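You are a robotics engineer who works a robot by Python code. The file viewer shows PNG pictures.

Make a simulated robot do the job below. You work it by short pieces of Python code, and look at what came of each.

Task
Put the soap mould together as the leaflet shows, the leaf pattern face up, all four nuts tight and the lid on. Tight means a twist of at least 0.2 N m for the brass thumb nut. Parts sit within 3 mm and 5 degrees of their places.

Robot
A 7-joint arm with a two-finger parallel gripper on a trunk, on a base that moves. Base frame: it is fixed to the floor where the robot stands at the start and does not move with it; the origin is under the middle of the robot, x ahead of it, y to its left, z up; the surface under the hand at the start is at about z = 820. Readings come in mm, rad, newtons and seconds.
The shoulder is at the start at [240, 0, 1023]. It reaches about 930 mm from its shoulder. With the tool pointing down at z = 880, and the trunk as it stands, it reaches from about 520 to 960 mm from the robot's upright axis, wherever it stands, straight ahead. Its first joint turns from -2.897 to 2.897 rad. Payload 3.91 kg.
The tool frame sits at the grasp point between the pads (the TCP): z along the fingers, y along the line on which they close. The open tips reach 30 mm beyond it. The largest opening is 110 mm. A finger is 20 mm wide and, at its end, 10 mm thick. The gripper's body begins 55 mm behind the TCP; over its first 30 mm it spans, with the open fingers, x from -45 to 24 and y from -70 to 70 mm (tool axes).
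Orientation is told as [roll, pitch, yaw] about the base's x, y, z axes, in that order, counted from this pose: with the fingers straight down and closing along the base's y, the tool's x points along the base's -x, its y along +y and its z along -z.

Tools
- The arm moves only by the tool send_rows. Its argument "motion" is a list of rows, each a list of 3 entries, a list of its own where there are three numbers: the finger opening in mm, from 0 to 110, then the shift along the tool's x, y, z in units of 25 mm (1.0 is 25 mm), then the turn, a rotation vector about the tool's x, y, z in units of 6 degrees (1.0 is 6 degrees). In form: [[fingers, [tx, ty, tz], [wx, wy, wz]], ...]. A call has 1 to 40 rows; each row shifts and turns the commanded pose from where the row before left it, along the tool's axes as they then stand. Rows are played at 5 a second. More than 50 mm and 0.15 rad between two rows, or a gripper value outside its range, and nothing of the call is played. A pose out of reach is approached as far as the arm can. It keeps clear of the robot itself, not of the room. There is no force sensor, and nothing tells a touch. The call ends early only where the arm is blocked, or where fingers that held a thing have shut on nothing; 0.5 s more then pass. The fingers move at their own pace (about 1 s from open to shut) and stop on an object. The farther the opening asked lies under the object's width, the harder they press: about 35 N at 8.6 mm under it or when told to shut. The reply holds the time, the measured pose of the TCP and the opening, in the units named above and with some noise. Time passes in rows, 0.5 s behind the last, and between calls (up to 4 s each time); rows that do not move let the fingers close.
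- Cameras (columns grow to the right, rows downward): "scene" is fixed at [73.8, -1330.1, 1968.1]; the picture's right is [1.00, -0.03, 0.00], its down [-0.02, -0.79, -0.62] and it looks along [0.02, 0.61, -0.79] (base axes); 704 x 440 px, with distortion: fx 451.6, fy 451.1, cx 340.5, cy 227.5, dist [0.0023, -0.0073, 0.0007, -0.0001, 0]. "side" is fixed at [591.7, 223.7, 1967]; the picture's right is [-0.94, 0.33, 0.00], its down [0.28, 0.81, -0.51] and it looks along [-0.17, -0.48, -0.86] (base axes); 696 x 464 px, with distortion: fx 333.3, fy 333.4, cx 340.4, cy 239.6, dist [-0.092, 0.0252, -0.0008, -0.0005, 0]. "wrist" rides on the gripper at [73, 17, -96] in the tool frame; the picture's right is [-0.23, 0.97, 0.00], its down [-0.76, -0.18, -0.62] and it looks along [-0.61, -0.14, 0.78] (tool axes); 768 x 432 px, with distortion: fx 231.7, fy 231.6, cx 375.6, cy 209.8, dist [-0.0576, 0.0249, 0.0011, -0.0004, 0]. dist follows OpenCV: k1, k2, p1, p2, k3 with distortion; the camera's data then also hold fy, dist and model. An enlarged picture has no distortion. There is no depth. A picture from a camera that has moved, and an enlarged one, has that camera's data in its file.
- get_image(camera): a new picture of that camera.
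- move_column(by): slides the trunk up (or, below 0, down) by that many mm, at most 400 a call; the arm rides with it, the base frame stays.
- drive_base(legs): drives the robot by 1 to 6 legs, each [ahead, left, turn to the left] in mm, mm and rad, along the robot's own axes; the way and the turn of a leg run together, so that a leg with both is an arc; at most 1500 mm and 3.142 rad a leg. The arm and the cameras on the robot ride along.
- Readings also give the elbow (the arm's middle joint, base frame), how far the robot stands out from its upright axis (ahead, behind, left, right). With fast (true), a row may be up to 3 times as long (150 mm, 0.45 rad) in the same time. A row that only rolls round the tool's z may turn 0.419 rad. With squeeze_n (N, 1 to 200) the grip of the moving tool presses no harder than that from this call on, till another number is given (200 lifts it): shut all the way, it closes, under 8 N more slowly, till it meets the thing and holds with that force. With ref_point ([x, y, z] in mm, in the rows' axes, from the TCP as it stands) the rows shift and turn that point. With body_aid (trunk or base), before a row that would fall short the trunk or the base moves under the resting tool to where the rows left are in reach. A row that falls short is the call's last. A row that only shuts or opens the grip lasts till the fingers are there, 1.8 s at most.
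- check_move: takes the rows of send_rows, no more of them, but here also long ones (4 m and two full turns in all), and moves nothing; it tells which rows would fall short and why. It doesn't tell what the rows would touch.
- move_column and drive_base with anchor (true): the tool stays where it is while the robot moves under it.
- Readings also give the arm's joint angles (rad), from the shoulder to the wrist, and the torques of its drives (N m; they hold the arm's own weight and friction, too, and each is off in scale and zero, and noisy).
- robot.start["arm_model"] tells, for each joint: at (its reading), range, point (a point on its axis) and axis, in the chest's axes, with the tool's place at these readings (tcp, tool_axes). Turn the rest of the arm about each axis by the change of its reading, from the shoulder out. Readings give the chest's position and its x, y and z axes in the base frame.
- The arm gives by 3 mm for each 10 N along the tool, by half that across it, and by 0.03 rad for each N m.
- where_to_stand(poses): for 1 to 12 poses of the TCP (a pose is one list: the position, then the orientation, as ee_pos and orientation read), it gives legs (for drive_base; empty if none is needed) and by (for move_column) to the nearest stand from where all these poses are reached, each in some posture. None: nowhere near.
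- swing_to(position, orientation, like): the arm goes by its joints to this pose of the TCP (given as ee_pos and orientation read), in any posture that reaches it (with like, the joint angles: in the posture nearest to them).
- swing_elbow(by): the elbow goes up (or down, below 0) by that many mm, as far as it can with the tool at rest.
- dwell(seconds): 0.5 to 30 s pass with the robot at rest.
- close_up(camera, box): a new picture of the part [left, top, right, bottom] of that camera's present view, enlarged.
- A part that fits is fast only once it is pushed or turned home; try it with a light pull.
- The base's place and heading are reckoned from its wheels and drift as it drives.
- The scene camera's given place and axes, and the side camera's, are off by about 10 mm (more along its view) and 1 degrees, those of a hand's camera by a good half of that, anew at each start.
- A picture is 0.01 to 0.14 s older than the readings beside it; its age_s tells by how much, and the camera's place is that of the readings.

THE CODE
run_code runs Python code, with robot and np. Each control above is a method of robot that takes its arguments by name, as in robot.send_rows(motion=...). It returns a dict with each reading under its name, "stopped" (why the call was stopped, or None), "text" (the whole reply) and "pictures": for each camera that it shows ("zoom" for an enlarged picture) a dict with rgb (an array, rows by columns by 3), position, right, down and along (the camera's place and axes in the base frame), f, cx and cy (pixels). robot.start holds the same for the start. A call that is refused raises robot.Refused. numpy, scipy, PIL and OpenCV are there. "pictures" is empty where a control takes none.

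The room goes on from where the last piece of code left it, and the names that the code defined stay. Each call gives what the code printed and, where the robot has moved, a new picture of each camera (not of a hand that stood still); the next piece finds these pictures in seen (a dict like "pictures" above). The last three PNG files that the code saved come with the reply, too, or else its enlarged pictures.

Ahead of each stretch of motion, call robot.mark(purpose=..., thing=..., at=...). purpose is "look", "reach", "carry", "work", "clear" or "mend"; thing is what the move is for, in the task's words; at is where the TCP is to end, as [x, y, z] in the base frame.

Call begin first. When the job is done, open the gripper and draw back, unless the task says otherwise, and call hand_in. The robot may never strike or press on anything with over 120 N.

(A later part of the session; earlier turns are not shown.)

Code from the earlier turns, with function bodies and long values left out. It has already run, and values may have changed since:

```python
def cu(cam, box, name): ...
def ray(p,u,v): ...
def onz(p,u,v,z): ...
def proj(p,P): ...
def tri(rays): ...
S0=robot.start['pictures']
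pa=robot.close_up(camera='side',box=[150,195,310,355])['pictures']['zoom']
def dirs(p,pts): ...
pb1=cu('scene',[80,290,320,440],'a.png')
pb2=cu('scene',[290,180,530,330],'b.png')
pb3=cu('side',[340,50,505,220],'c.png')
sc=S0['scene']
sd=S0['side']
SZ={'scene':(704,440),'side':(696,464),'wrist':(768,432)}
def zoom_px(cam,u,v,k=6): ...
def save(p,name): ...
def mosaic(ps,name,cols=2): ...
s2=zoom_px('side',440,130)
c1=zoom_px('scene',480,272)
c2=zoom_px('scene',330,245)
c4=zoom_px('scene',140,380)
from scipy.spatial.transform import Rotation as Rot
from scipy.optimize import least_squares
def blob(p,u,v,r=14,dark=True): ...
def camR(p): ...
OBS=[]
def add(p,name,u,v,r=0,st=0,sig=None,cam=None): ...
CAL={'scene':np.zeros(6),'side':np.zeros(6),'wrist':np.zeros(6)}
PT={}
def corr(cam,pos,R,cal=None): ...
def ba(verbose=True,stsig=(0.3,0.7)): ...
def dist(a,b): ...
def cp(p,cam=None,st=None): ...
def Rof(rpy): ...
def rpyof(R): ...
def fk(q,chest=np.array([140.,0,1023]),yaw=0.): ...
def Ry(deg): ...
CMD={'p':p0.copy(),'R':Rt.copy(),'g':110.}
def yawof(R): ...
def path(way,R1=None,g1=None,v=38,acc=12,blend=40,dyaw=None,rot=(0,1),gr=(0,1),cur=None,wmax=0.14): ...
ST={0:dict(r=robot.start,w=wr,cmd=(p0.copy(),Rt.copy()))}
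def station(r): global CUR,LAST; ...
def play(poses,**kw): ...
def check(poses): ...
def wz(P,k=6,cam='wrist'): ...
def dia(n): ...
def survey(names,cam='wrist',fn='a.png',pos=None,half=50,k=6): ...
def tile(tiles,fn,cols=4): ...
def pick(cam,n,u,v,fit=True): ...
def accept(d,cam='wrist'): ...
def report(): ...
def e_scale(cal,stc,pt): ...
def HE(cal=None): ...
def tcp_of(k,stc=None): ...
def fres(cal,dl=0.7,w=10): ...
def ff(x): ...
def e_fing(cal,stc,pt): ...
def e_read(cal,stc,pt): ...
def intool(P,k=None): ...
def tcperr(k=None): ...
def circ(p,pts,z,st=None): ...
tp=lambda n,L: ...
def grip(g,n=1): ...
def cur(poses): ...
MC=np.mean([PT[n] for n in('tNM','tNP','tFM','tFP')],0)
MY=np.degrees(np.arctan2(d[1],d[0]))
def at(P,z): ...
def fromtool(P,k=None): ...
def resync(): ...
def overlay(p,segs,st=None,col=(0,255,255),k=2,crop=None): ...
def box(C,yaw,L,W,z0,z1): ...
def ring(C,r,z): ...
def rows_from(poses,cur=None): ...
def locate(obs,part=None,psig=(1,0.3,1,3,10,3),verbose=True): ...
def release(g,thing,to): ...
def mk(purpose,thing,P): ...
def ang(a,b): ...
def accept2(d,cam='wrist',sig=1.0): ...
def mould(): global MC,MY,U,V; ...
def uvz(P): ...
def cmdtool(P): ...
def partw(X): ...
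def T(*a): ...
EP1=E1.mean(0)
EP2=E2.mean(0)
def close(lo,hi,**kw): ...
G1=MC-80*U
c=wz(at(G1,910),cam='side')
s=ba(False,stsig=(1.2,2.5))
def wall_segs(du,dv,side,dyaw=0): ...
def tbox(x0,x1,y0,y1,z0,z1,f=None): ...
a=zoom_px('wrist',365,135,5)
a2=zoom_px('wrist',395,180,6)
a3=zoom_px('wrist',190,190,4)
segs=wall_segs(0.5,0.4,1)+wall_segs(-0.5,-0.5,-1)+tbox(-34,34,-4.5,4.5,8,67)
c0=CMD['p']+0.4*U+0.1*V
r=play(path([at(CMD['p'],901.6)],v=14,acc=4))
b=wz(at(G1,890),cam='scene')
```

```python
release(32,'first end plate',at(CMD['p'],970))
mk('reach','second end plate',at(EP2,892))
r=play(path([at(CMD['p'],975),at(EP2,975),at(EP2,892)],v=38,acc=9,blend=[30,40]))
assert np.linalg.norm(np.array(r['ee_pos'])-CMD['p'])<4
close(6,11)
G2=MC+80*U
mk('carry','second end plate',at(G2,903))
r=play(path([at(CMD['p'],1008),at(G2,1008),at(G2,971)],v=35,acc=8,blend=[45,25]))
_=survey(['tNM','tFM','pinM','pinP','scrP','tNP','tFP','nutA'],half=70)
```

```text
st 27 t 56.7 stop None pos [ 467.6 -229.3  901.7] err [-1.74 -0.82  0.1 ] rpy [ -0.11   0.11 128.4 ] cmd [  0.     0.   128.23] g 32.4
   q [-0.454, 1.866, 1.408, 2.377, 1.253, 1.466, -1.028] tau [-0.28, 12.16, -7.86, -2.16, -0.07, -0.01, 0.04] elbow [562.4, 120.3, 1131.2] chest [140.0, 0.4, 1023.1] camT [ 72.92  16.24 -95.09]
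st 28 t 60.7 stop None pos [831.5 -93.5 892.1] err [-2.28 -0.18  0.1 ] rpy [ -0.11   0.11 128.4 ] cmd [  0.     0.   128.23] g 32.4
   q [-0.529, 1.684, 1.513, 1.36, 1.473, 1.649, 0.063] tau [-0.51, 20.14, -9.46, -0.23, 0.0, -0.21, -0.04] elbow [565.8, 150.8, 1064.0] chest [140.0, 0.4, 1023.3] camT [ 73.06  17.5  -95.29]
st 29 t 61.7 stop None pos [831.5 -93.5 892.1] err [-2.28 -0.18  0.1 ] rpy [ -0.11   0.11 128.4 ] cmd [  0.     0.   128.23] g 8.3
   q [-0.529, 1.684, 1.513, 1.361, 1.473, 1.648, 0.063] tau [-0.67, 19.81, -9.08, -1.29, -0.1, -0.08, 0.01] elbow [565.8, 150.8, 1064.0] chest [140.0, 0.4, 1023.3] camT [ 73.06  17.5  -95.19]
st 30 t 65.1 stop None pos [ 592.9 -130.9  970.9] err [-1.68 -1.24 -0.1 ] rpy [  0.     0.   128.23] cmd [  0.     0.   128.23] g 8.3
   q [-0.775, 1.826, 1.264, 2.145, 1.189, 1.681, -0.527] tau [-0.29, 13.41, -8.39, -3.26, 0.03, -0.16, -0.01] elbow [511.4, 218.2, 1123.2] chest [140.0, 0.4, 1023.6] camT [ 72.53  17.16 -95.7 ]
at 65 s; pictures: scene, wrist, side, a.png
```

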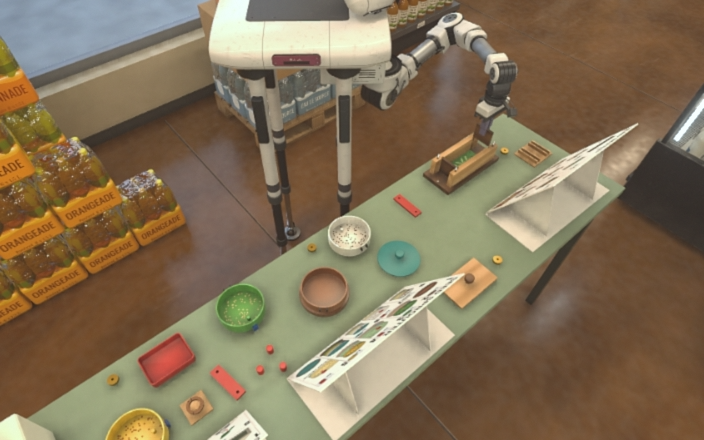

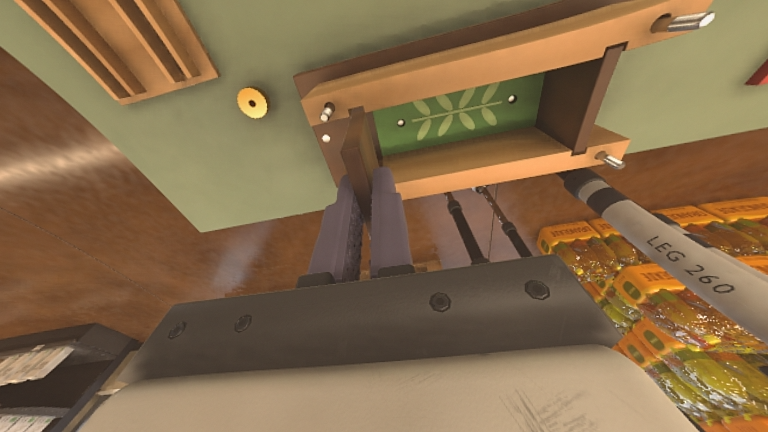

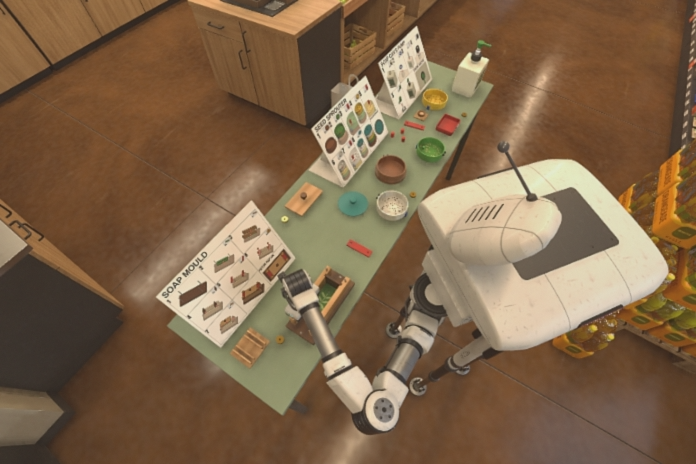

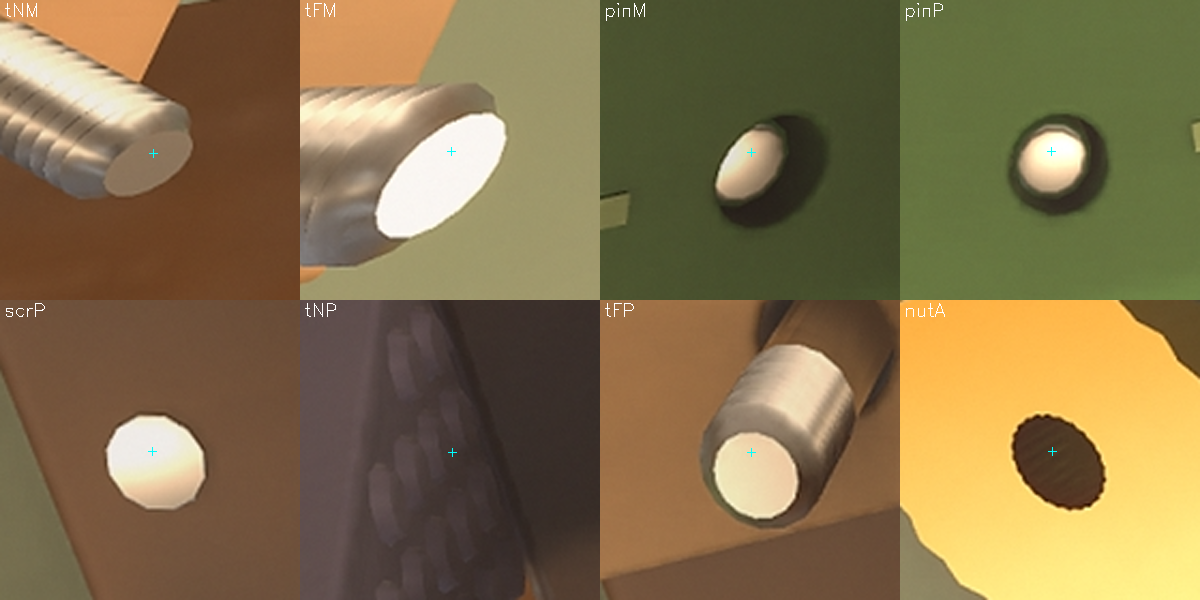

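```python
accept2(dict(tNM=(148,163),tFM=(441,175),pinM=(750,165),pinP=(1052,163),scrP=(156,462),tFP=(756,475),nutA=(1059,462)),sig=0.6)
s=ba(False,stsig=(1.2,2.5)); tcperr(); print(np.round(s.fun[2*len(OBS)-14:2*len(OBS)],1)); mould()
a=zoom_px('wrist',365,135,5); b=wz(at(G2,910),cam='scene');c=wz(at(G2,910),cam='side')
segs=wall_segs(0.5,0.4,1)+wall_segs(-0.5,-0.5,-1)+tbox(-33,34,-4.4,4.4,7,66)
save(overlay(a,segs),'a.png'); tile([overlay(c,segs,k=4,crop=(at(G2,915),350)),overlay(b,segs,k=4,crop=(at(G2,915),350))],'b.png')
print(uvz(fromtool([[34,0,66],[-33,0,66]])))
```

```text
30 true [ 592.94 -131.06  970.76] err [-1.65 -1.4  -0.24] [-0.    0.01  0.03]
[ 0.   0.8 -0.1 -0.1 -0.1 -0.6  0.3 -0.1  0.1 -0.3  0.2 -0.5 -0.3  0.9]
[ 531.7  -179.09  917.41] 38.26707998460345
[[ 77.82  34.23 904.77]
 [ 77.84 -32.77 904.76]]
at 65 s; pictures: a.png, b.png
```

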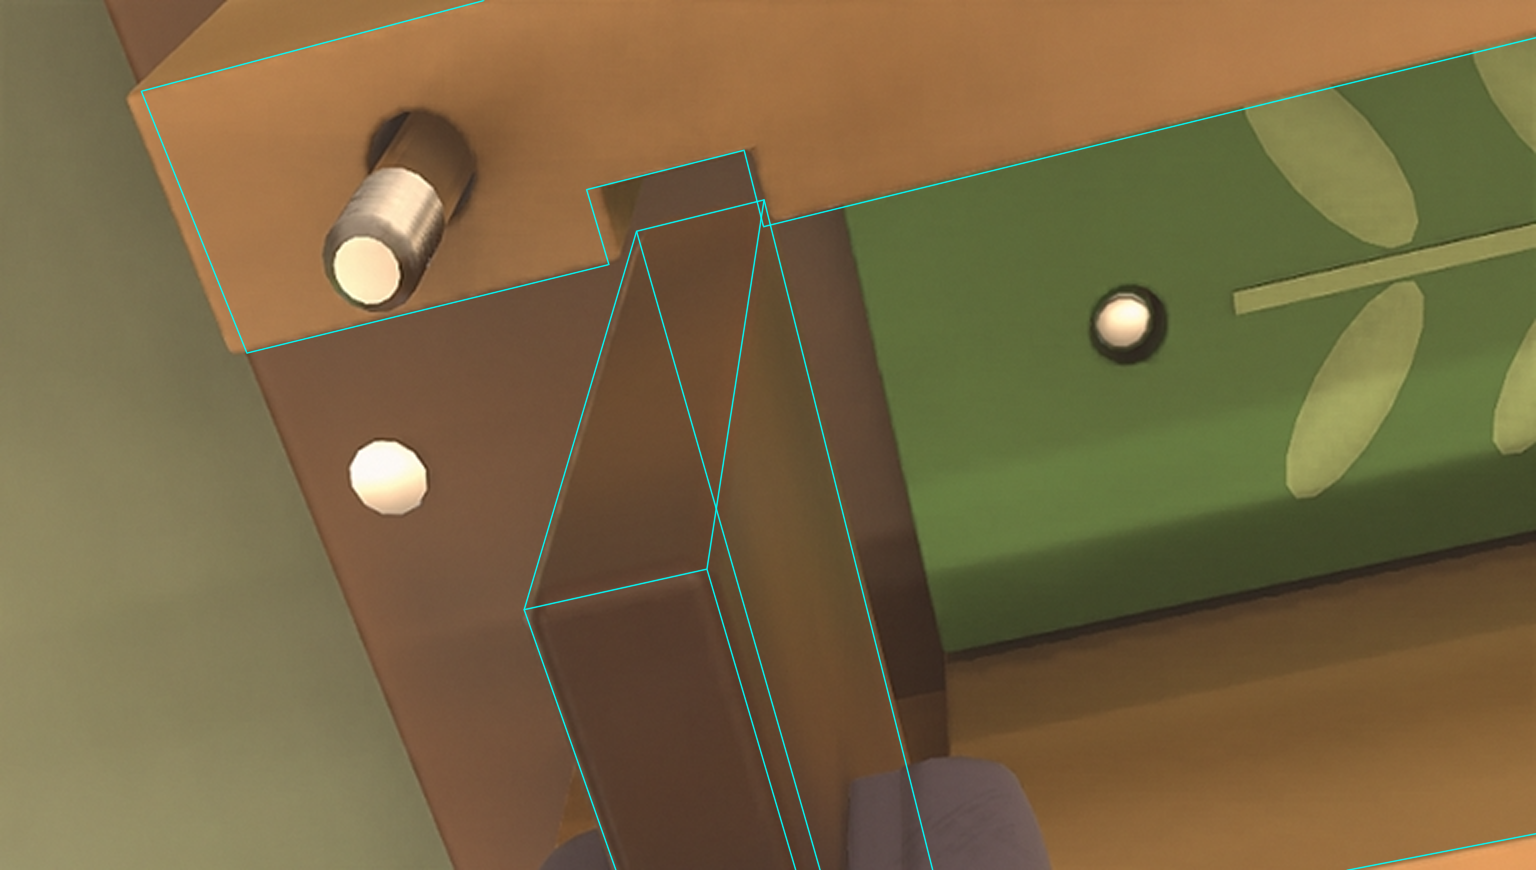

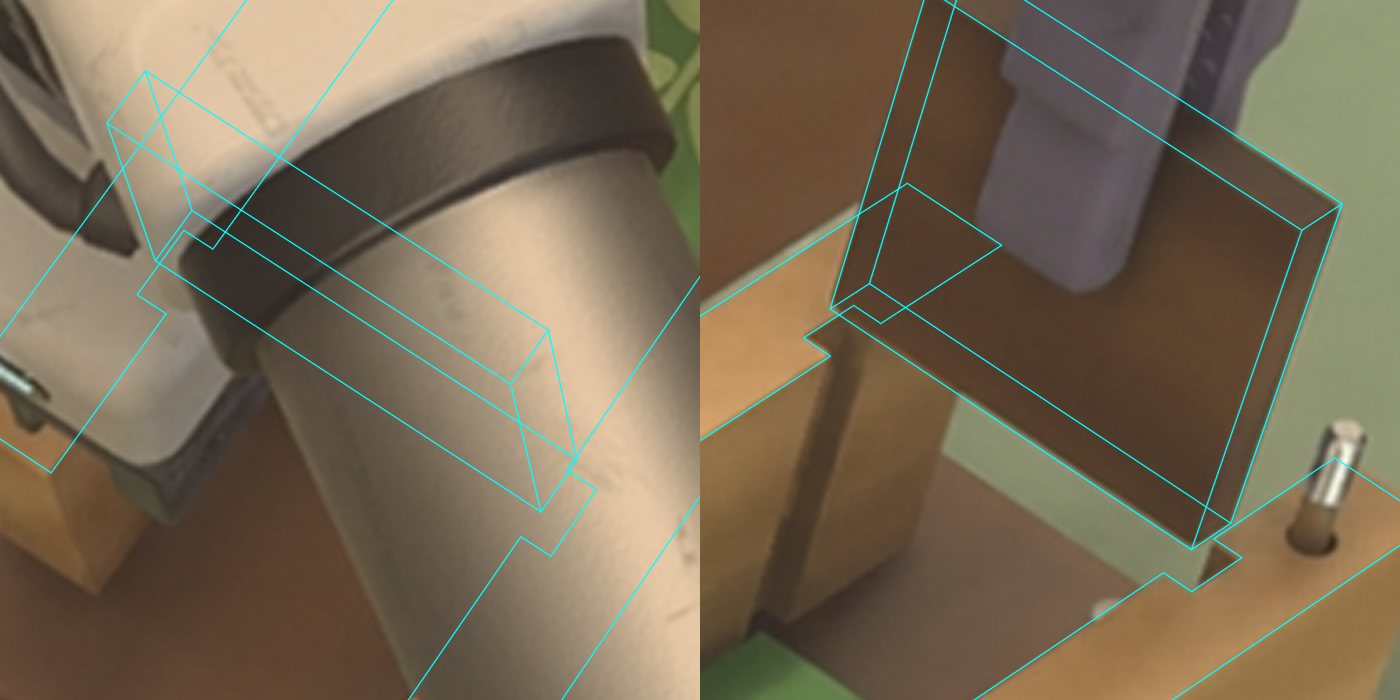

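```python
c0=CMD['p']+1.85*U-0.7*V
r=play(path([c0-[0,0,3],c0-[0,0,19]],v=6,acc=3,blend=1))
assert abs(r['ee_pos'][2]-CMD['p'][2])<2.5
r=play(path([at(CMD['p'],902.6)],v=14,acc=4))
b=wz(at(G2,890),cam='scene'); save(overlay(b,box(G2,MY,9,67,837,896),k=4,crop=(at(G2,880),350)),'c.png')
def uvz(P): P=np.array(P,float); d=P-MC; return np.stack([d@U,d@V,P[...,2]],-1)
for n in('nutA','nutB','nutC','nutD','s1N','s1F','s2N','s2F'): print(n,PT[n],uvz(PT[n]))
print(ang('s1F','s1N'),ang('s2F','s2N'),uvz([0,0,0]))
```

```text
st 31 t 66.5 stop None pos [ 595.6 -129.3  953.3] err [-0.   -1.33  1.3 ] rpy [  0.11   0.   128.23] cmd [  0.     0.   128.23] g 8.3
   q [-0.777, 1.792, 1.295, 2.159, 1.23, 1.669, -0.527] tau [-0.21, 13.1, -8.18, -3.1, 0.17, -0.04, 0.0] elbow [512.0, 219.6, 1113.8] chest [140.0, 0.3, 1023.1] camT [ 71.41  17.49 -94.57]
st 32 t 68.1 stop None pos [ 595.5 -129.6  903.3] err [-0.1  -1.63  0.7 ] rpy [ -0.11   0.06 128.29] cmd [  0.     0.   128.23] g 8.3
   q [-0.78, 1.74, 1.403, 2.204, 1.335, 1.602, -0.541] tau [-0.97, 12.64, -6.74, -1.23, 0.2, -0.33, -0.05] elbow [514.9, 224.8, 1091.0] chest [139.8, 0.5, 1023.2] camT [ 73.1   16.92 -96.26]
nutA [ 704.47 -103.24  833.41] [182.63  47.46 833.41]
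nutB [ 565.54 -579.48  833.41] [-221.4   335.32  833.41]
nutC [   5.68 -522.62  833.41] [-625.75  -56.06  833.41]
nutD [-487.97 -919.19  833.41] [-1258.94   -50.43   833.41]
s1N [ 295.31 -322.89  827.25] [-274.65  -33.49  827.25]
s1F [ 343.9  -383.78  827.24] [-274.22   44.41  827.24]
s2N [-229.4  -903.12  827.25] [-1045.98    97.1    827.25]
s2F [-171.38 -955.21  827.24] [-1032.69   173.93   827.24]
128.587062029231 138.0827740292445 [-306.54 -469.9     0.  ]
at 68 s; pictures: scene, wrist, side, c.png
```

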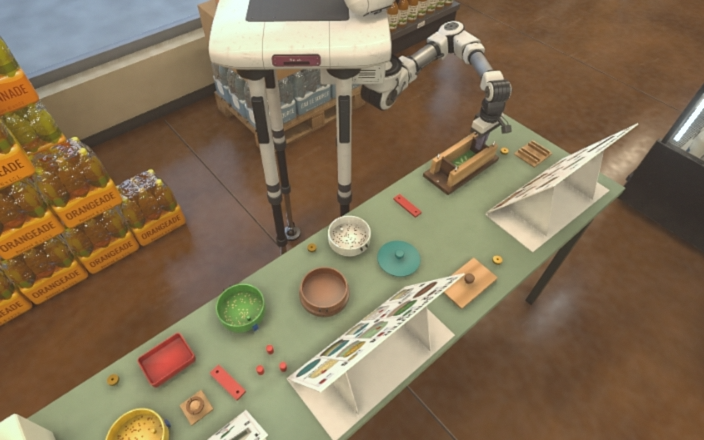

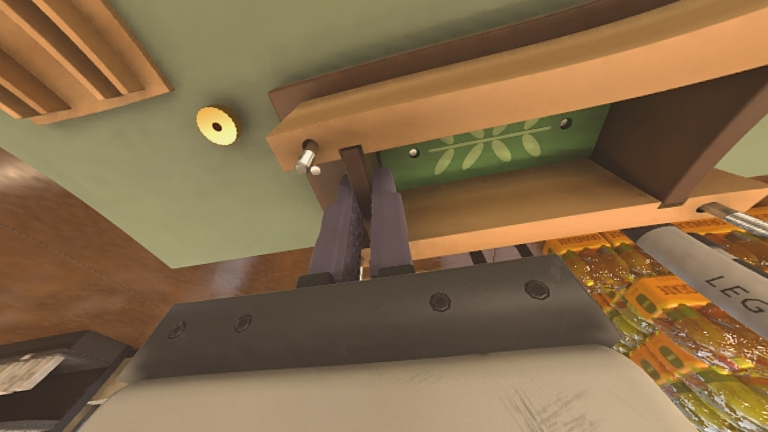

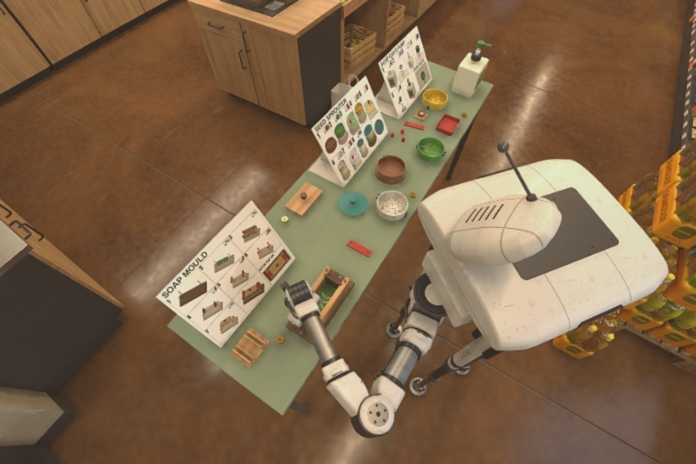

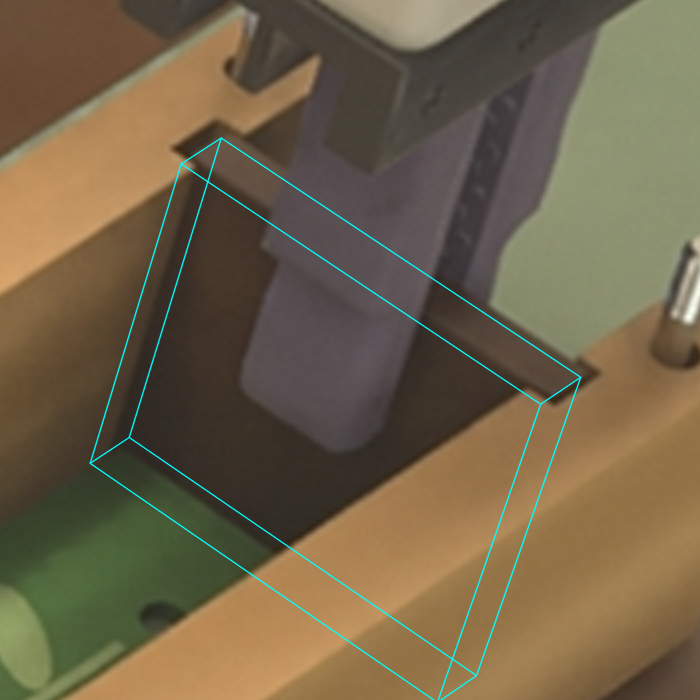

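```python
S1=(PT['s1N']+PT['s1F'])/2
release(32,'second end plate',at(CMD['p'],970))
mk('reach','first red strap',at(S1,851))
r=play(path([at(CMD['p'],975),at(S1,975),at(S1,852)],Ry(ang('s1F','s1N')),46,v=38,acc=8,blend=[30,50],gr=(0.3,0.6)))
_=survey(['s1N','s1F','scrM','nutC'],half=100)
```

```text
st 33 t 68.9 stop None pos [ 595.9 -128.2  902.8] err [ 0.3  -0.23  0.2 ] rpy [ -0.11   0.06 128.29] cmd [  0.     0.   128.23] g 32.3
   q [-0.78, 1.74, 1.405, 2.206, 1.339, 1.6, -0.541] tau [-0.36, 13.73, -8.98, -1.51, -0.06, -0.1, 0.01] elbow [514.6, 223.6, 1085.0] chest [140.0, 0.4, 1023.0] camT [ 72.12  18.31 -95.46]
st 34 t 73.1 stop None pos [ 318.7 -353.2  853.6] err [-0.91  0.14  1.6 ] rpy [ -0.11  -0.06 128.29] cmd [  0.     0.   128.59] g 46.4
   q [0.197, 1.768, 1.55, 2.283, 1.408, 1.457, -1.571] tau [-0.41, 13.41, -8.51, -0.8, -0.14, -0.04, -0.11] elbow [580.4, -103.9, 1094.0] chest [140.0, 0.4, 1022.7] camT [ 71.87  16.61 -94.31]
nutC out
at 73 s; pictures: scene, wrist, side, a.png
```

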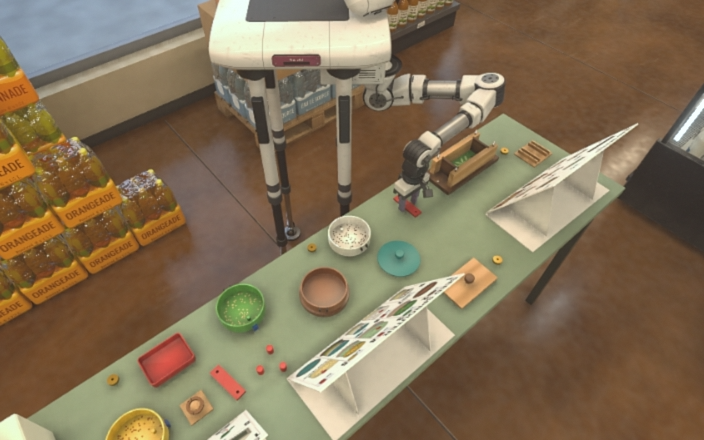

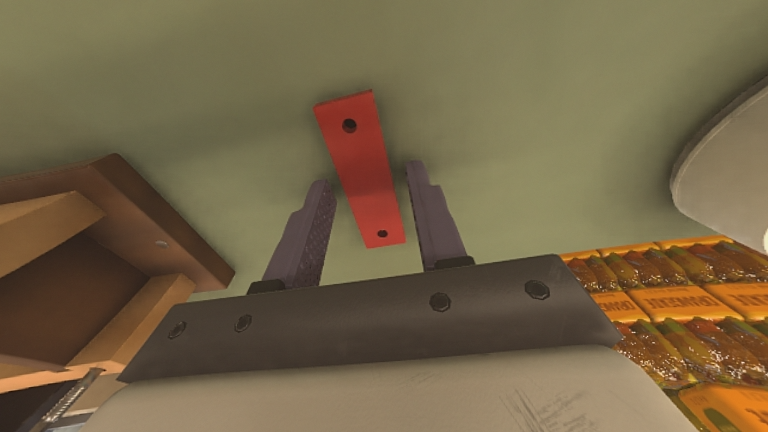

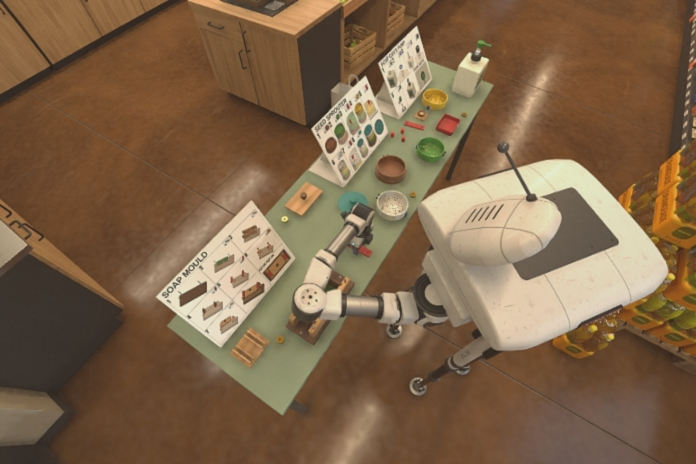

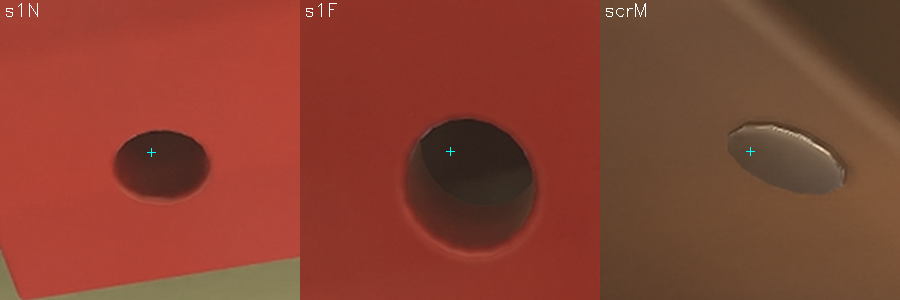

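```python
ob=[('W',PT['s1N'],pick('wrist','s1N',161,166,False)),('W',PT['s1F'],pick('wrist','s1F',470,186,False)),('W',PT['scrM'],pick('wrist','scrM',787,159,False))]
P,R,_,_=locate(ob); print(intool(PT['s1N']),intool(PT['s1F']))
dz=float(np.clip(P[2]-851.2,0,2.5)); SZ1=intool(S1)-[0,0,dz]
r=play([(CMD['p']-[0,0,dz],CMD['R'],38),(CMD['p']-[0,0,dz],CMD['R'],0)])
if r['gripper_width']>31: r=play(grip(0))
assert 22<r['gripper_width']<31
SP=(PT['tNP']+PT['tFP'])/2
mk('carry','first red strap',at(SP,929))
r=play(path([at(CMD['p'],975),at(SP,975),at(SP,956)],Ry(MY+90),v=35,acc=8,blend=[50,18]))
pos={'s1a':fromtool([39+SZ1[0],0,SZ1[2]]),'s1b':fromtool([-39+SZ1[0],0,SZ1[2]])}
t=survey(['s1a','s1b','tNM','tFM','pinM','pinP','nutA','tFP'],'wrist',None,pos,half=70)+survey(['s1a','s1b'],'scene',None,pos,half=25)+survey(['s1a','s1b'],'side',None,pos,half=25)
tile(t,'a.png',4)
```

```text
res [0.2, -0.0, -0.2, -0.0, 0.1, -0.1]
tcp [ 319.73 -353.59  852.48] -cmd [ 0.12 -0.25  0.48] rpy [ -0.09  -0.05 128.33] +- [0.08 0.11 0.22 1.87 1.36 0.81]
[-39.2    0.16  25.26] [38.7  -0.19 25.21]
st 35 t 74.1 stop None pos [ 319.6 -353.6  850.9] err [-0.01 -0.26  0.18] rpy [  0.    -0.06 128.29] cmd [  0.     0.   128.59] g 29.1
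   q [0.197, 1.766, 1.555, 2.285, 1.412, 1.454, -1.573] tau [0.03, 13.34, -8.4, -1.33, 0.05, -0.08, -0.01] elbow [577.1, -102.4, 1093.3] chest [140.0, 0.4, 1022.7] camT [ 71.71  16.68 -96.47]
st 36 t 78.2 stop None pos [ 608.4 -119.3  955.1] err [ 0.55 -0.29 -0.9 ] rpy [ -0.11  -0.06 128.29] cmd [  0.     0.   128.27] g 29.1
   q [-0.794, 1.789, 1.297, 2.129, 1.239, 1.681, -0.482] tau [-0.5, 13.38, -9.21, -1.88, -0.03, -0.16, -0.03] elbow [511.3, 224.8, 1108.1] chest [139.4, -0.8, 1022.8] camT [ 72.67  16.73 -95.51]
tFM out
at 78 s; pictures: scene, wrist, side, a.png
```

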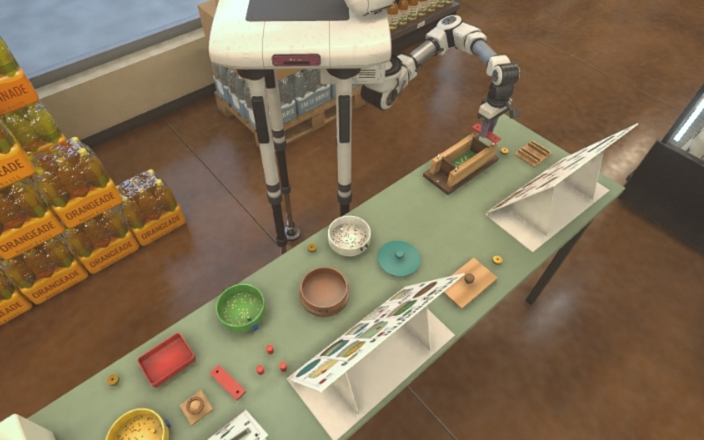

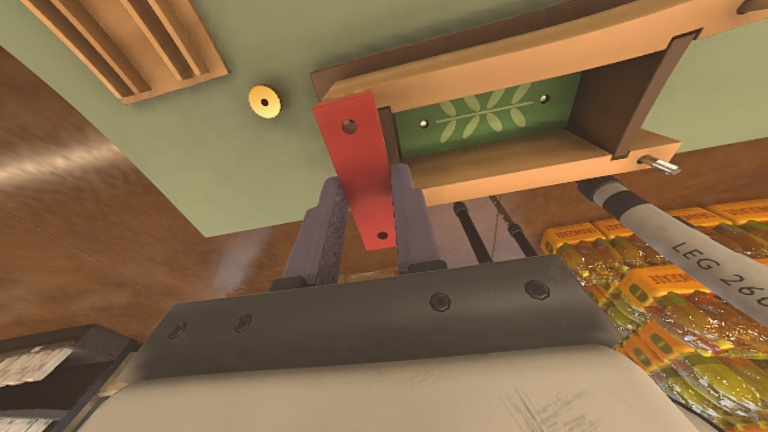

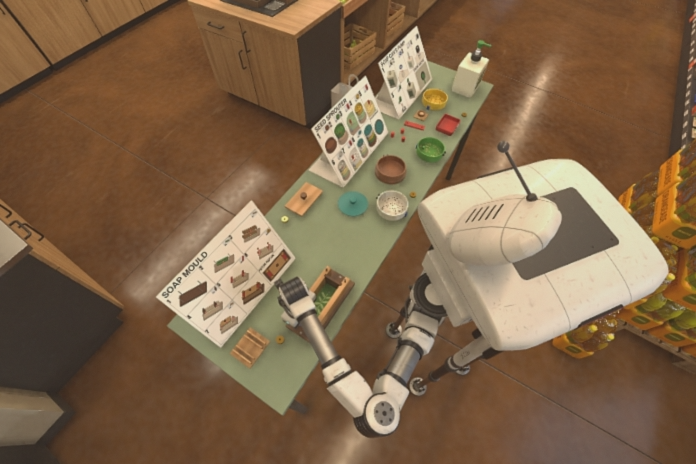

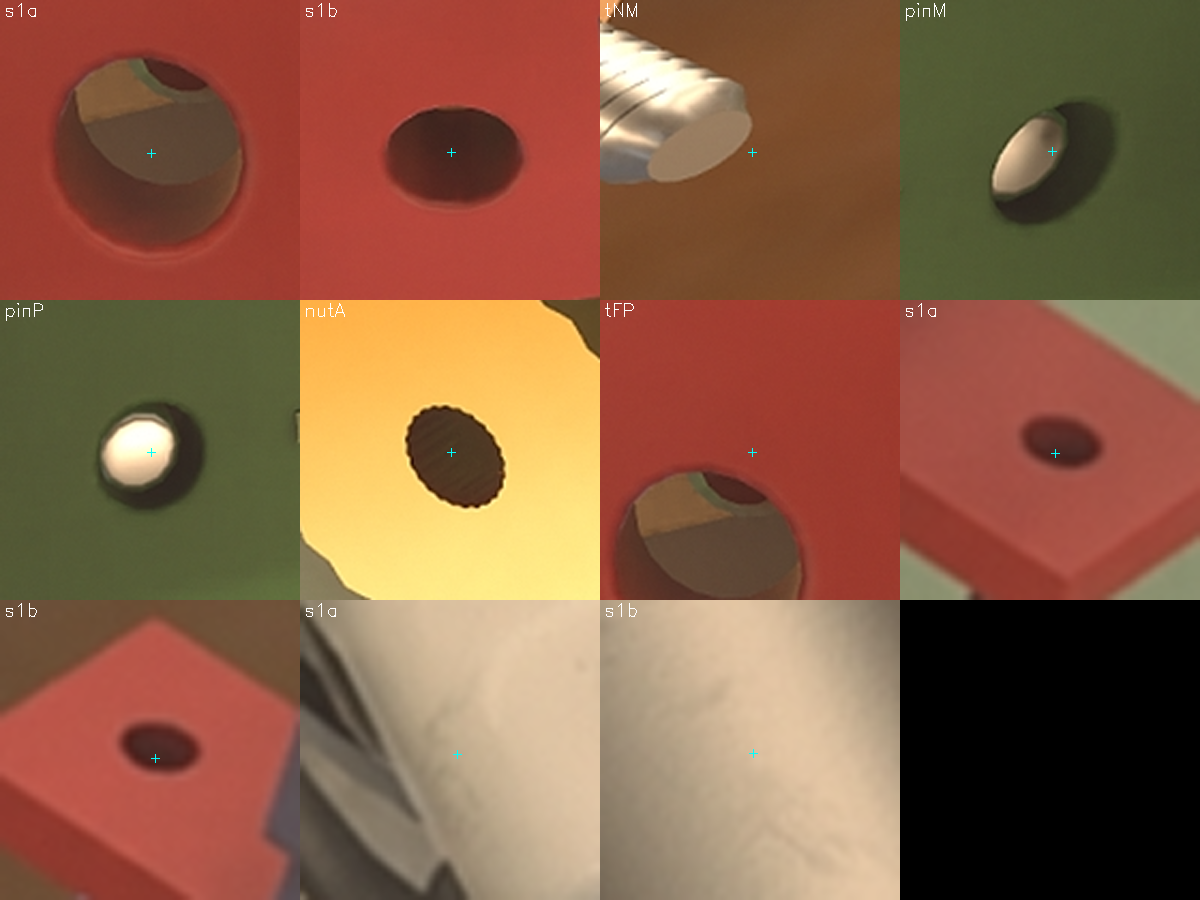

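```python
def W_(n,u,v): return ('W',PT[n],pick('wrist',n,u,v,False))
ob=[('P',[39,0,0],pick('wrist','s1a',148,153,False)),('P',[-39,0,0],pick('wrist','s1b',454,156,False)),W_('tNM',699,145),W_('pinM',1028,157),W_('pinP',137,453),W_('nutA',455,456),
('P',[39,0,0],pick('scene','s1a',1062,441)),('P',[-39,0,0],pick('scene','s1b',160,747))]
P,R,q,qR=locate(ob,(np.array([SZ1[0],0,SZ1[2]]),np.eye(3)),(0.5,0.3,0.5,3,6,3))
h=uvz(partw([[39,0,8],[-39,0,8]])); print(h)
e=partw([0,0,8])-SP; print(e)
assert np.hypot(e[0],e[1])<3 and abs(h[0,0]-h[1,0])<0.6
c0=CMD['p']-at(e,0)
r=play(path([c0-[0,0,3],c0-[0,0,h[:,2].mean()-897.2+0.3]],v=6,acc=2.5,blend=1))
b=wz(at(SP,900),cam='scene'); save(overlay(b,box(SP,MY,29,106,897,905),k=4,crop=(at(SP,900),350)),'c.png')
```

```text
res [0.2, 0.2, -0.4, 0.1, 0.2, 0.6, -1.1, -1.1, 0.7, -0.3, 0.3, 0.0, -0.1, 0.3, 0.2, 0.4]
tcp [ 607.99 -119.57  956.35] -cmd [ 0.14 -0.56  0.35] rpy [ -0.07   0.01 128.34] +- [0.16 0.19 0.15 1.41 1.06 0.72]
part in tool [-0.13  0.06 23.52] [-0.   -0.01 -0.12] | world [ 607.89 -119.49  932.83] [ -0.07   0.   128.46]
[[ 96.88  39.4  924.83]
 [ 96.61 -38.6  924.83]]
[ 0.05 -0.47  7.42]
st 37 t 79.8 stop None pos [ 608.8 -119.9  929.5] err [ 1.   -1.36  1.43] rpy [ -0.11  -0.06 128.29] cmd [  0.     0.   128.27] g 29.1
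   q [-0.796, 1.759, 1.353, 2.155, 1.292, 1.644, -0.489] tau [-0.34, 13.16, -8.34, -1.98, -0.19, -0.01, 0.01] elbow [511.5, 227.6, 1100.9] chest [139.2, -0.8, 1022.9] camT [ 71.33  18.1  -95.41]
at 80 s; pictures: scene, wrist, side, c.png
```

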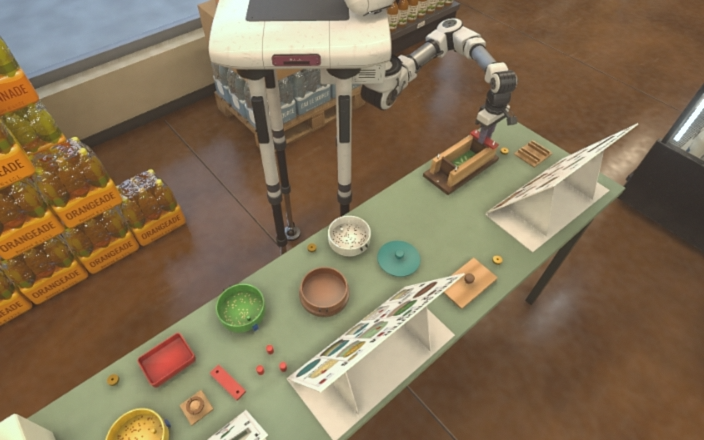

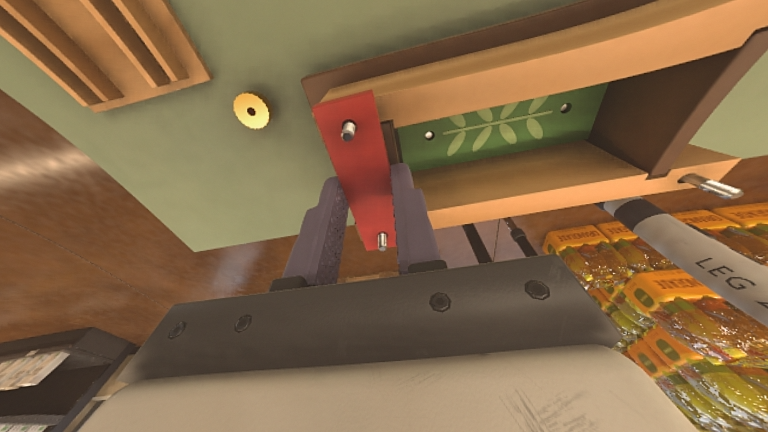

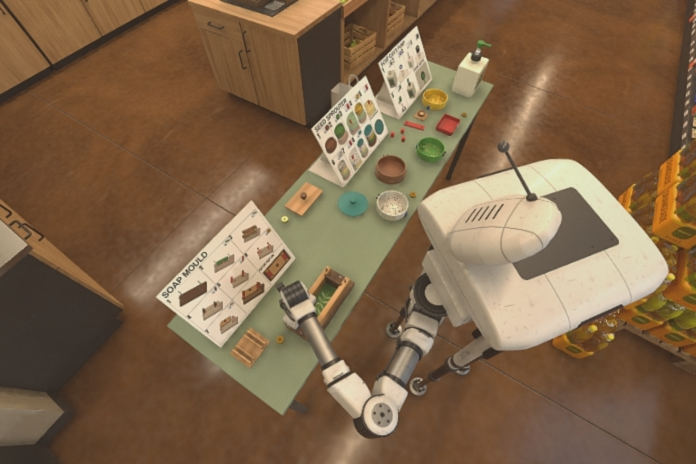

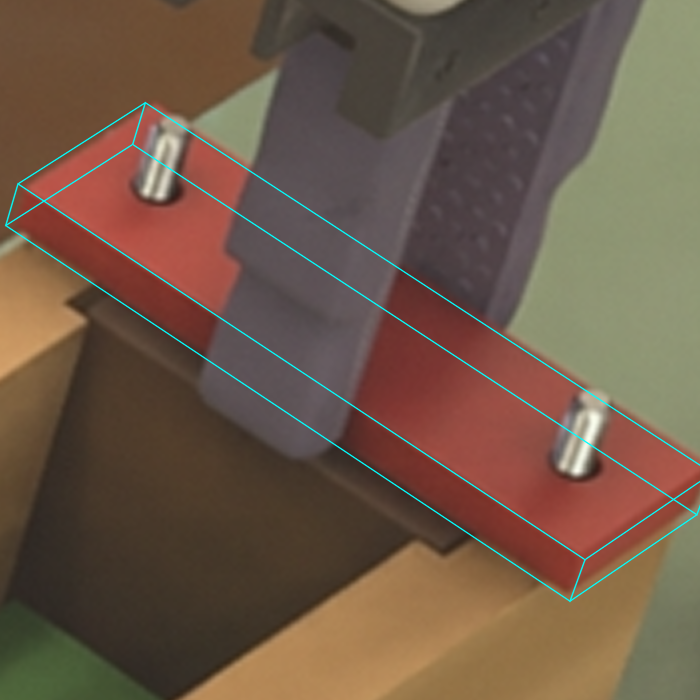

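```python
for p_,c_ in((pb1,'scene'),(pb2,'scene'),(pb3,'side')): p_['cam']=c_
def T2(*a):
    P,e=tri([ray(cp(p,st=p.get('st')),u,v) for p,u,v in a]); return uvz(P),round(max(e),1)
print('pump leaflet',T2((pb1,487,352),(pb3,281,195)),T2((pb1,550,427),(pb3,226,42)))
print('seed leaflet',T2((pb1,607,260),(pb3,250,232)),T2((pb2,511,276),(pb3,52,222)),T2((sc,324,391),(pb3,194,81)))
print('soap leaflet',T2((sc,638,124),(pa,138,290)),T2((sc,486,213),(pa,540,180)),T2((pa,416,18),(sc,556,184)))
print('feet',[onz(cp(sd),*uv,60) for uv in[(393,329),(418,386),(462,368)]])
print('knob',T2((c1,290,254),(pb3,31,395)))
print('white bowl rim',uvz(onz(cp(c2),467,146,868)),'yellow',uvz(onz(cp(s2),314,46,868)),'tray',uvz(onz(cp(c4),337,105,850)),uvz(onz(cp(c4),433,252,850)))
print('can',T2((pb3,523,30),(sc,26,417)))
```

```text
pump leaflet (array([-1040.53,   222.45,   826.68]), np.float64(1.3)) (array([-1040.86,   376.26,  1088.47]), np.float64(0.1))
seed leaflet (array([-918.35,  223.85,  824.51]), np.float64(0.3)) (array([-501.36,  373.95, 1084.96]), np.float64(0.6)) (array([-914.72,  373.53, 1084.29]), np.float64(5.2))
soap leaflet (array([ 311.69,  355.61, 1083.56]), np.float64(0.2)) (array([-99.55, 191.56, 824.5 ]), np.float64(2.0)) (array([-102.97,  342.28, 1088.68]), np.float64(3.2))
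feet [array([ 139.93, -167.6 ,   60.  ]), array([135.08, 167.39,  60.  ]), array([-136.89,  166.73,   60.  ])]
knob (array([-350.97,  330.31,  856.64]), np.float64(0.4))
white bowl rim [-518.14   -5.69  868.  ] yellow [-1252.15   126.24   868.  ] tray [-1188.1    -46.15   850.  ] [-1184.12    37.91   850.  ]
can (array([-1413.45,   -16.46,  1027.02]), np.float64(40.9))
at 80 s; pictures: none, as the robot has not moved
```

```python
print('can bottom',uvz(onz(cp(pb3),421,118,819)),uvz(onz(cp(pb3),474,135,819)))
ODO={'R':np.eye(3),'t':np.zeros(3)}   # reported frame -> world frame of the start
def fixpic(p,cam):
    p['cam']=cam
    if cam=='wrist':
        p['position']=ODO['R']@p['position']+ODO['t']
        for k in('right','down','along'): p[k]=ODO['R']@p[k]
    else:
        for k in('position','right','down','along'): p[k]=S0[cam][k]
    return p
def zoom_px(cam,u,v,k=6):
    W,H=SZ[cam]; w,h=W/k,H/k
    l=min(max(u-w/2,0),W-w); t=min(max(v-h/2,0),H-h)
    p=robot.close_up(camera=cam,box=[int(round(l)),int(round(t)),int(round(l+w)),int(round(t+h))])['pictures']['zoom']
    return fixpic(p,cam)
def station(r,quiet=False):
    global LAST,CUR
    r['raw']=(r['ee_pos'],r['orientation'])
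    r['ee_pos']=ODO['R']@np.array(r['ee_pos'])+ODO['t']; r['orientation']=rpyof(ODO['R']@Rof(r['orientation']))
    LAST=r; w=fixpic(dict((r['pictures'].get('wrist') if r.get('pictures') else None) or robot.get_image(camera='wrist')['pictures']['wrist']),'wrist')
    CUR=max(ST)+1; ST[CUR]=dict(r={k:v for k,v in r.items() if k!='pictures'},w=w,cmd=(CMD['p'].copy(),CMD['R'].copy()))
    P=np.array(r['ee_pos'])
    print('st',CUR,'t',r['t'],'stop',r['stopped'],'pos',P,'err',P-CMD['p'],'rpy',np.degrees(r['orientation']),'cmd',np.degrees(rpyof(CMD['R'])),'g',r['gripper_width'])
    print('   q',r['joint angles'],'tau',r['joint torques'],'elbow',r['elbow'],'chest',r['chest position'])
def mk(purpose,thing,P): robot.mark(purpose=purpose,thing=thing,at=[round(float(x)) for x in ODO['R'].T@(np.array(P)-ODO['t'])])
def release(g,thing,to):
    mk('clear',thing,to)
    r=play(grip(g))
    if abs(r['gripper_width']-g)>4: r=play(grip(g))
    assert abs(r['gripper_width']-g)<=4
def drive(legs):
    a0=np.array(LAST['chest axes']).T;c0=np.array(LAST['chest position'])
    r=robot.drive_base(legs=legs); print(r['text'])
    a1=np.array(r['chest axes']).T;c1_=np.array(r['chest position'])
    dy=np.arctan2(a1[1,0],a1[0,0])-np.arctan2(a0[1,0],a0[0,0]);Rz=Rot.from_euler('z',dy).as_matrix()
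    w0=ODO['R']@c0+ODO['t'];w1=ODO['R']@c1_+ODO['t'];w1[2]=w0[2]
    CMD['p']=Rz@(CMD['p']-w0)+w1;CMD['R']=Rz@CMD['R']
    station(r);return r
S2=(PT['s2N']+PT['s2F'])/2
release(46,'first red strap',at(CMD['p'],1000))
r=play(path([at(CMD['p'],985),at(MC+40*U+20*V,1010)],v=35,acc=10,blend=25))
mk('reach','second red strap',at(S2,851))
d=-550*U-5*V; h=r['robot x, y, heading'][2]; d=Rot.from_euler('z',-h).as_matrix()@d
r=drive([[float(d[0]),float(d[1]),0]])
```

```text
can bottom [-1429.24    84.78   819.  ] [-1436.46   -31.78   819.  ]
st 38 t 80.5 stop None pos [ 607.5 -119.1  927.7] err [-0.3  -0.56 -0.37] rpy [ -0.11  -0.06 128.29] cmd [  0.     0.   128.27] g 45.8
   q [-0.796, 1.759, 1.354, 2.157, 1.293, 1.642, -0.49] tau [-0.46, 13.61, -8.26, -1.83, 0.02, -0.06, -0.01] elbow [512.6, 228.6, 1097.8] chest [139.3, -0.8, 1022.8]
st 39 t 82.2 stop None pos [ 574.6 -173.4 1010.6] err [-0.89 -3.39  0.6 ] rpy [ -0.11  -0.06 128.29] cmd [  0.     0.   128.27] g 45.8
   q [-0.661, 1.906, 1.208, 2.089, 1.098, 1.7, -0.618] tau [-0.33, 12.71, -8.16, -3.33, -0.05, -0.16, 0.0] elbow [524.3, 179.7, 1152.1] chest [139.3, -0.9, 1022.9]
t: 85.6
ee_pos: [139.3, -506.3, 1009.6]
orientation: [0.002, 0.001, 2.245]
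gripper_width: 45.8
joint angles: [-0.663, 1.904, 1.208, 2.089, 1.1, 1.7, -0.616]
joint torques: [0.4, 12.58, -8.62, -3.28, -0.07, -0.13, -0.01]
elbow: [88.1, -154.8, 1152.2]
trunk travel left (down, up): [-538.0, 145.0]
robot x, y, heading: [-440.9, -337.7, 0.003]
stands out: [634.0, 340.0, 340.0, 340.0]
chest position: [-297.5, -337.3, 1023.8]
chest axes: [[1.0, 0.0026, -0.0002], [-0.0026, 1.0, -0.0002], [0.0002, 0.0002, 1.0]]
st 40 t 85.6 stop None pos [ 139.3 -506.3 1009.6] err [ 0.17 -1.02 -0.4 ] rpy [  0.11   0.06 128.63] cmd [  0.     0.   128.42] g 45.8
   q [-0.663, 1.904, 1.208, 2.089, 1.1, 1.7, -0.616] tau [0.4, 12.58, -8.62, -3.28, -0.07, -0.13, -0.01] elbow [88.1, -154.8, 1152.2] chest [-297.5, -337.3, 1023.8]
at 86 s; pictures: scene, wrist, side
```

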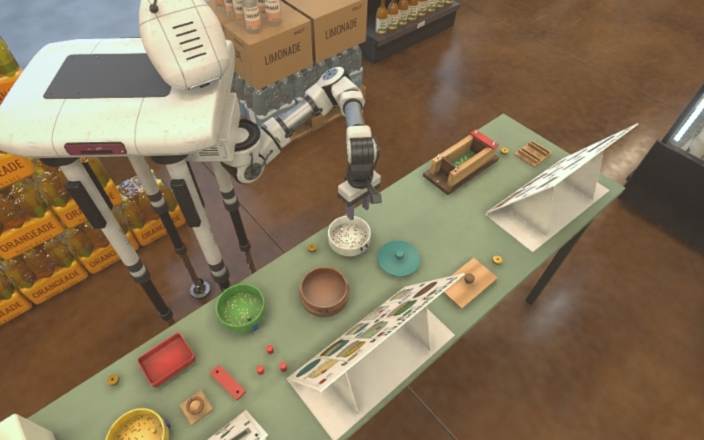

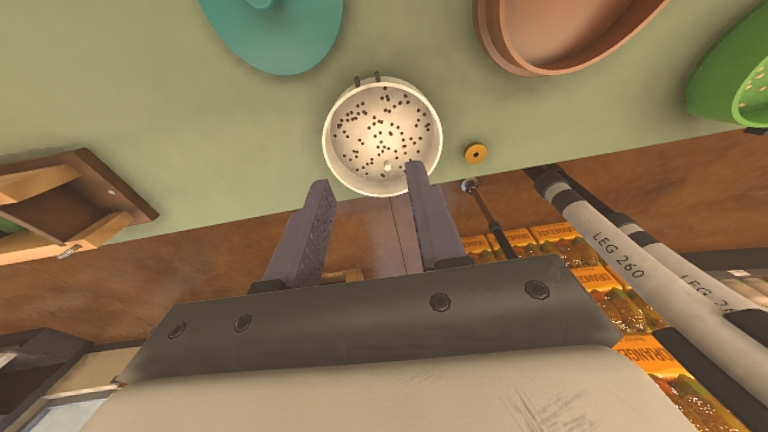

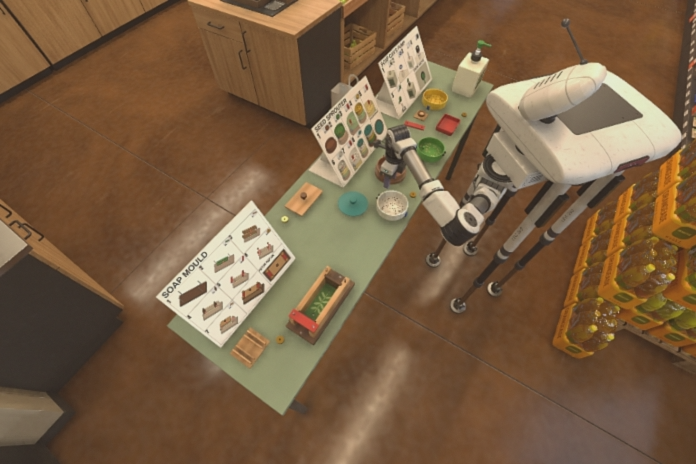

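```python
print(seen['scene']['position'],seen['side']['position'])
_=survey(['nutC','scrM','tNM'],half=150)
```

```text
[   73.8 -1330.1  1968.1] [ 591.7  223.7 1967. ]
at 86 s; pictures: a.png
```

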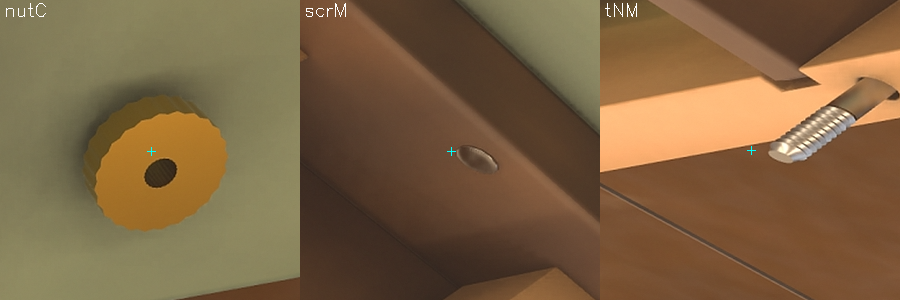

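```python
def reloc(ob,apply=True,sxy=10,syaw=10):
    Pr=(np.array(LAST['ee_pos'])+CMD['p'])/2;Rr=Rof(LAST['orientation']);hp,hR=HE()
    def res(x):
        P=Pr+x[:3];R=Rot.from_rotvec(x[3:]/1000).as_matrix()@Rr;C=R@hR;r=[]
        for o in ob:
            p,u,v=o[2];c=dict(p);c.update(position=P+R@hp,right=C[:,0],down=C[:,1],along=C[:,2]); r+=list(proj(c,o[1])-[u,v])
        return np.r_[r,x/[sxy,sxy,1,2,2,syaw]]
    s=least_squares(res,np.zeros(6));print('reloc',s.x,np.round(s.fun,1))
    if apply:
        Rz=Rot.from_euler('z',s.x[5]/1000).as_matrix();t=Pr+at(s.x,0)-Rz@Pr
        ODO['t']=Rz@ODO['t']+t;ODO['R']=Rz@ODO['R'];CMD['p']=Rz@CMD['p']+t;CMD['R']=Rz@CMD['R']
        LAST['ee_pos']=Rz@LAST['ee_pos']+t;LAST['orientation']=rpyof(Rz@Rof(LAST['orientation']))
reloc([W_('nutC',160.5,173),W_('scrM',478,160),W_('tNM',780,157)])
print(uvz(CMD['p']),uvz(S2))
ps=path([at(S2,1000),at(S2,885)],Ry(ang('s2F','s2N')),46,v=38,acc=9,blend=70,rot=(0,0.75))
check(ps); r=play(ps)
_=survey(['s2N','s2F','nutD','nutC'],half=120)
```

```text
reloc [ 4.06 -3.66 -0.09 -1.63 -0.69  2.38] [ 0.1  0.1 -1.  -0.   0.8 -0.1  0.4 -0.4 -0.1 -0.8 -0.3  0.2]
[-509.32   18.36 1010.  ] [-1039.33   135.51   827.25]
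every row is in reach
st 41 t 90.1 stop None pos [-199.94 -931.77  886.1 ] err [ 0.45 -2.61  1.1 ] rpy [ -0.23   0.   137.93] cmd [  0.     0.   138.08] g 45.8
   q [0.883, 1.801, 1.663, 1.405, 1.328, 1.524, -1.532] tau [-0.68, 19.73, -9.21, -1.77, -0.06, -0.18, 0.0] elbow [-1.6, -628.6, 1102.8] chest [-298.0, -337.8, 1023.7]
at 90 s; pictures: scene, wrist, side, a.png
```

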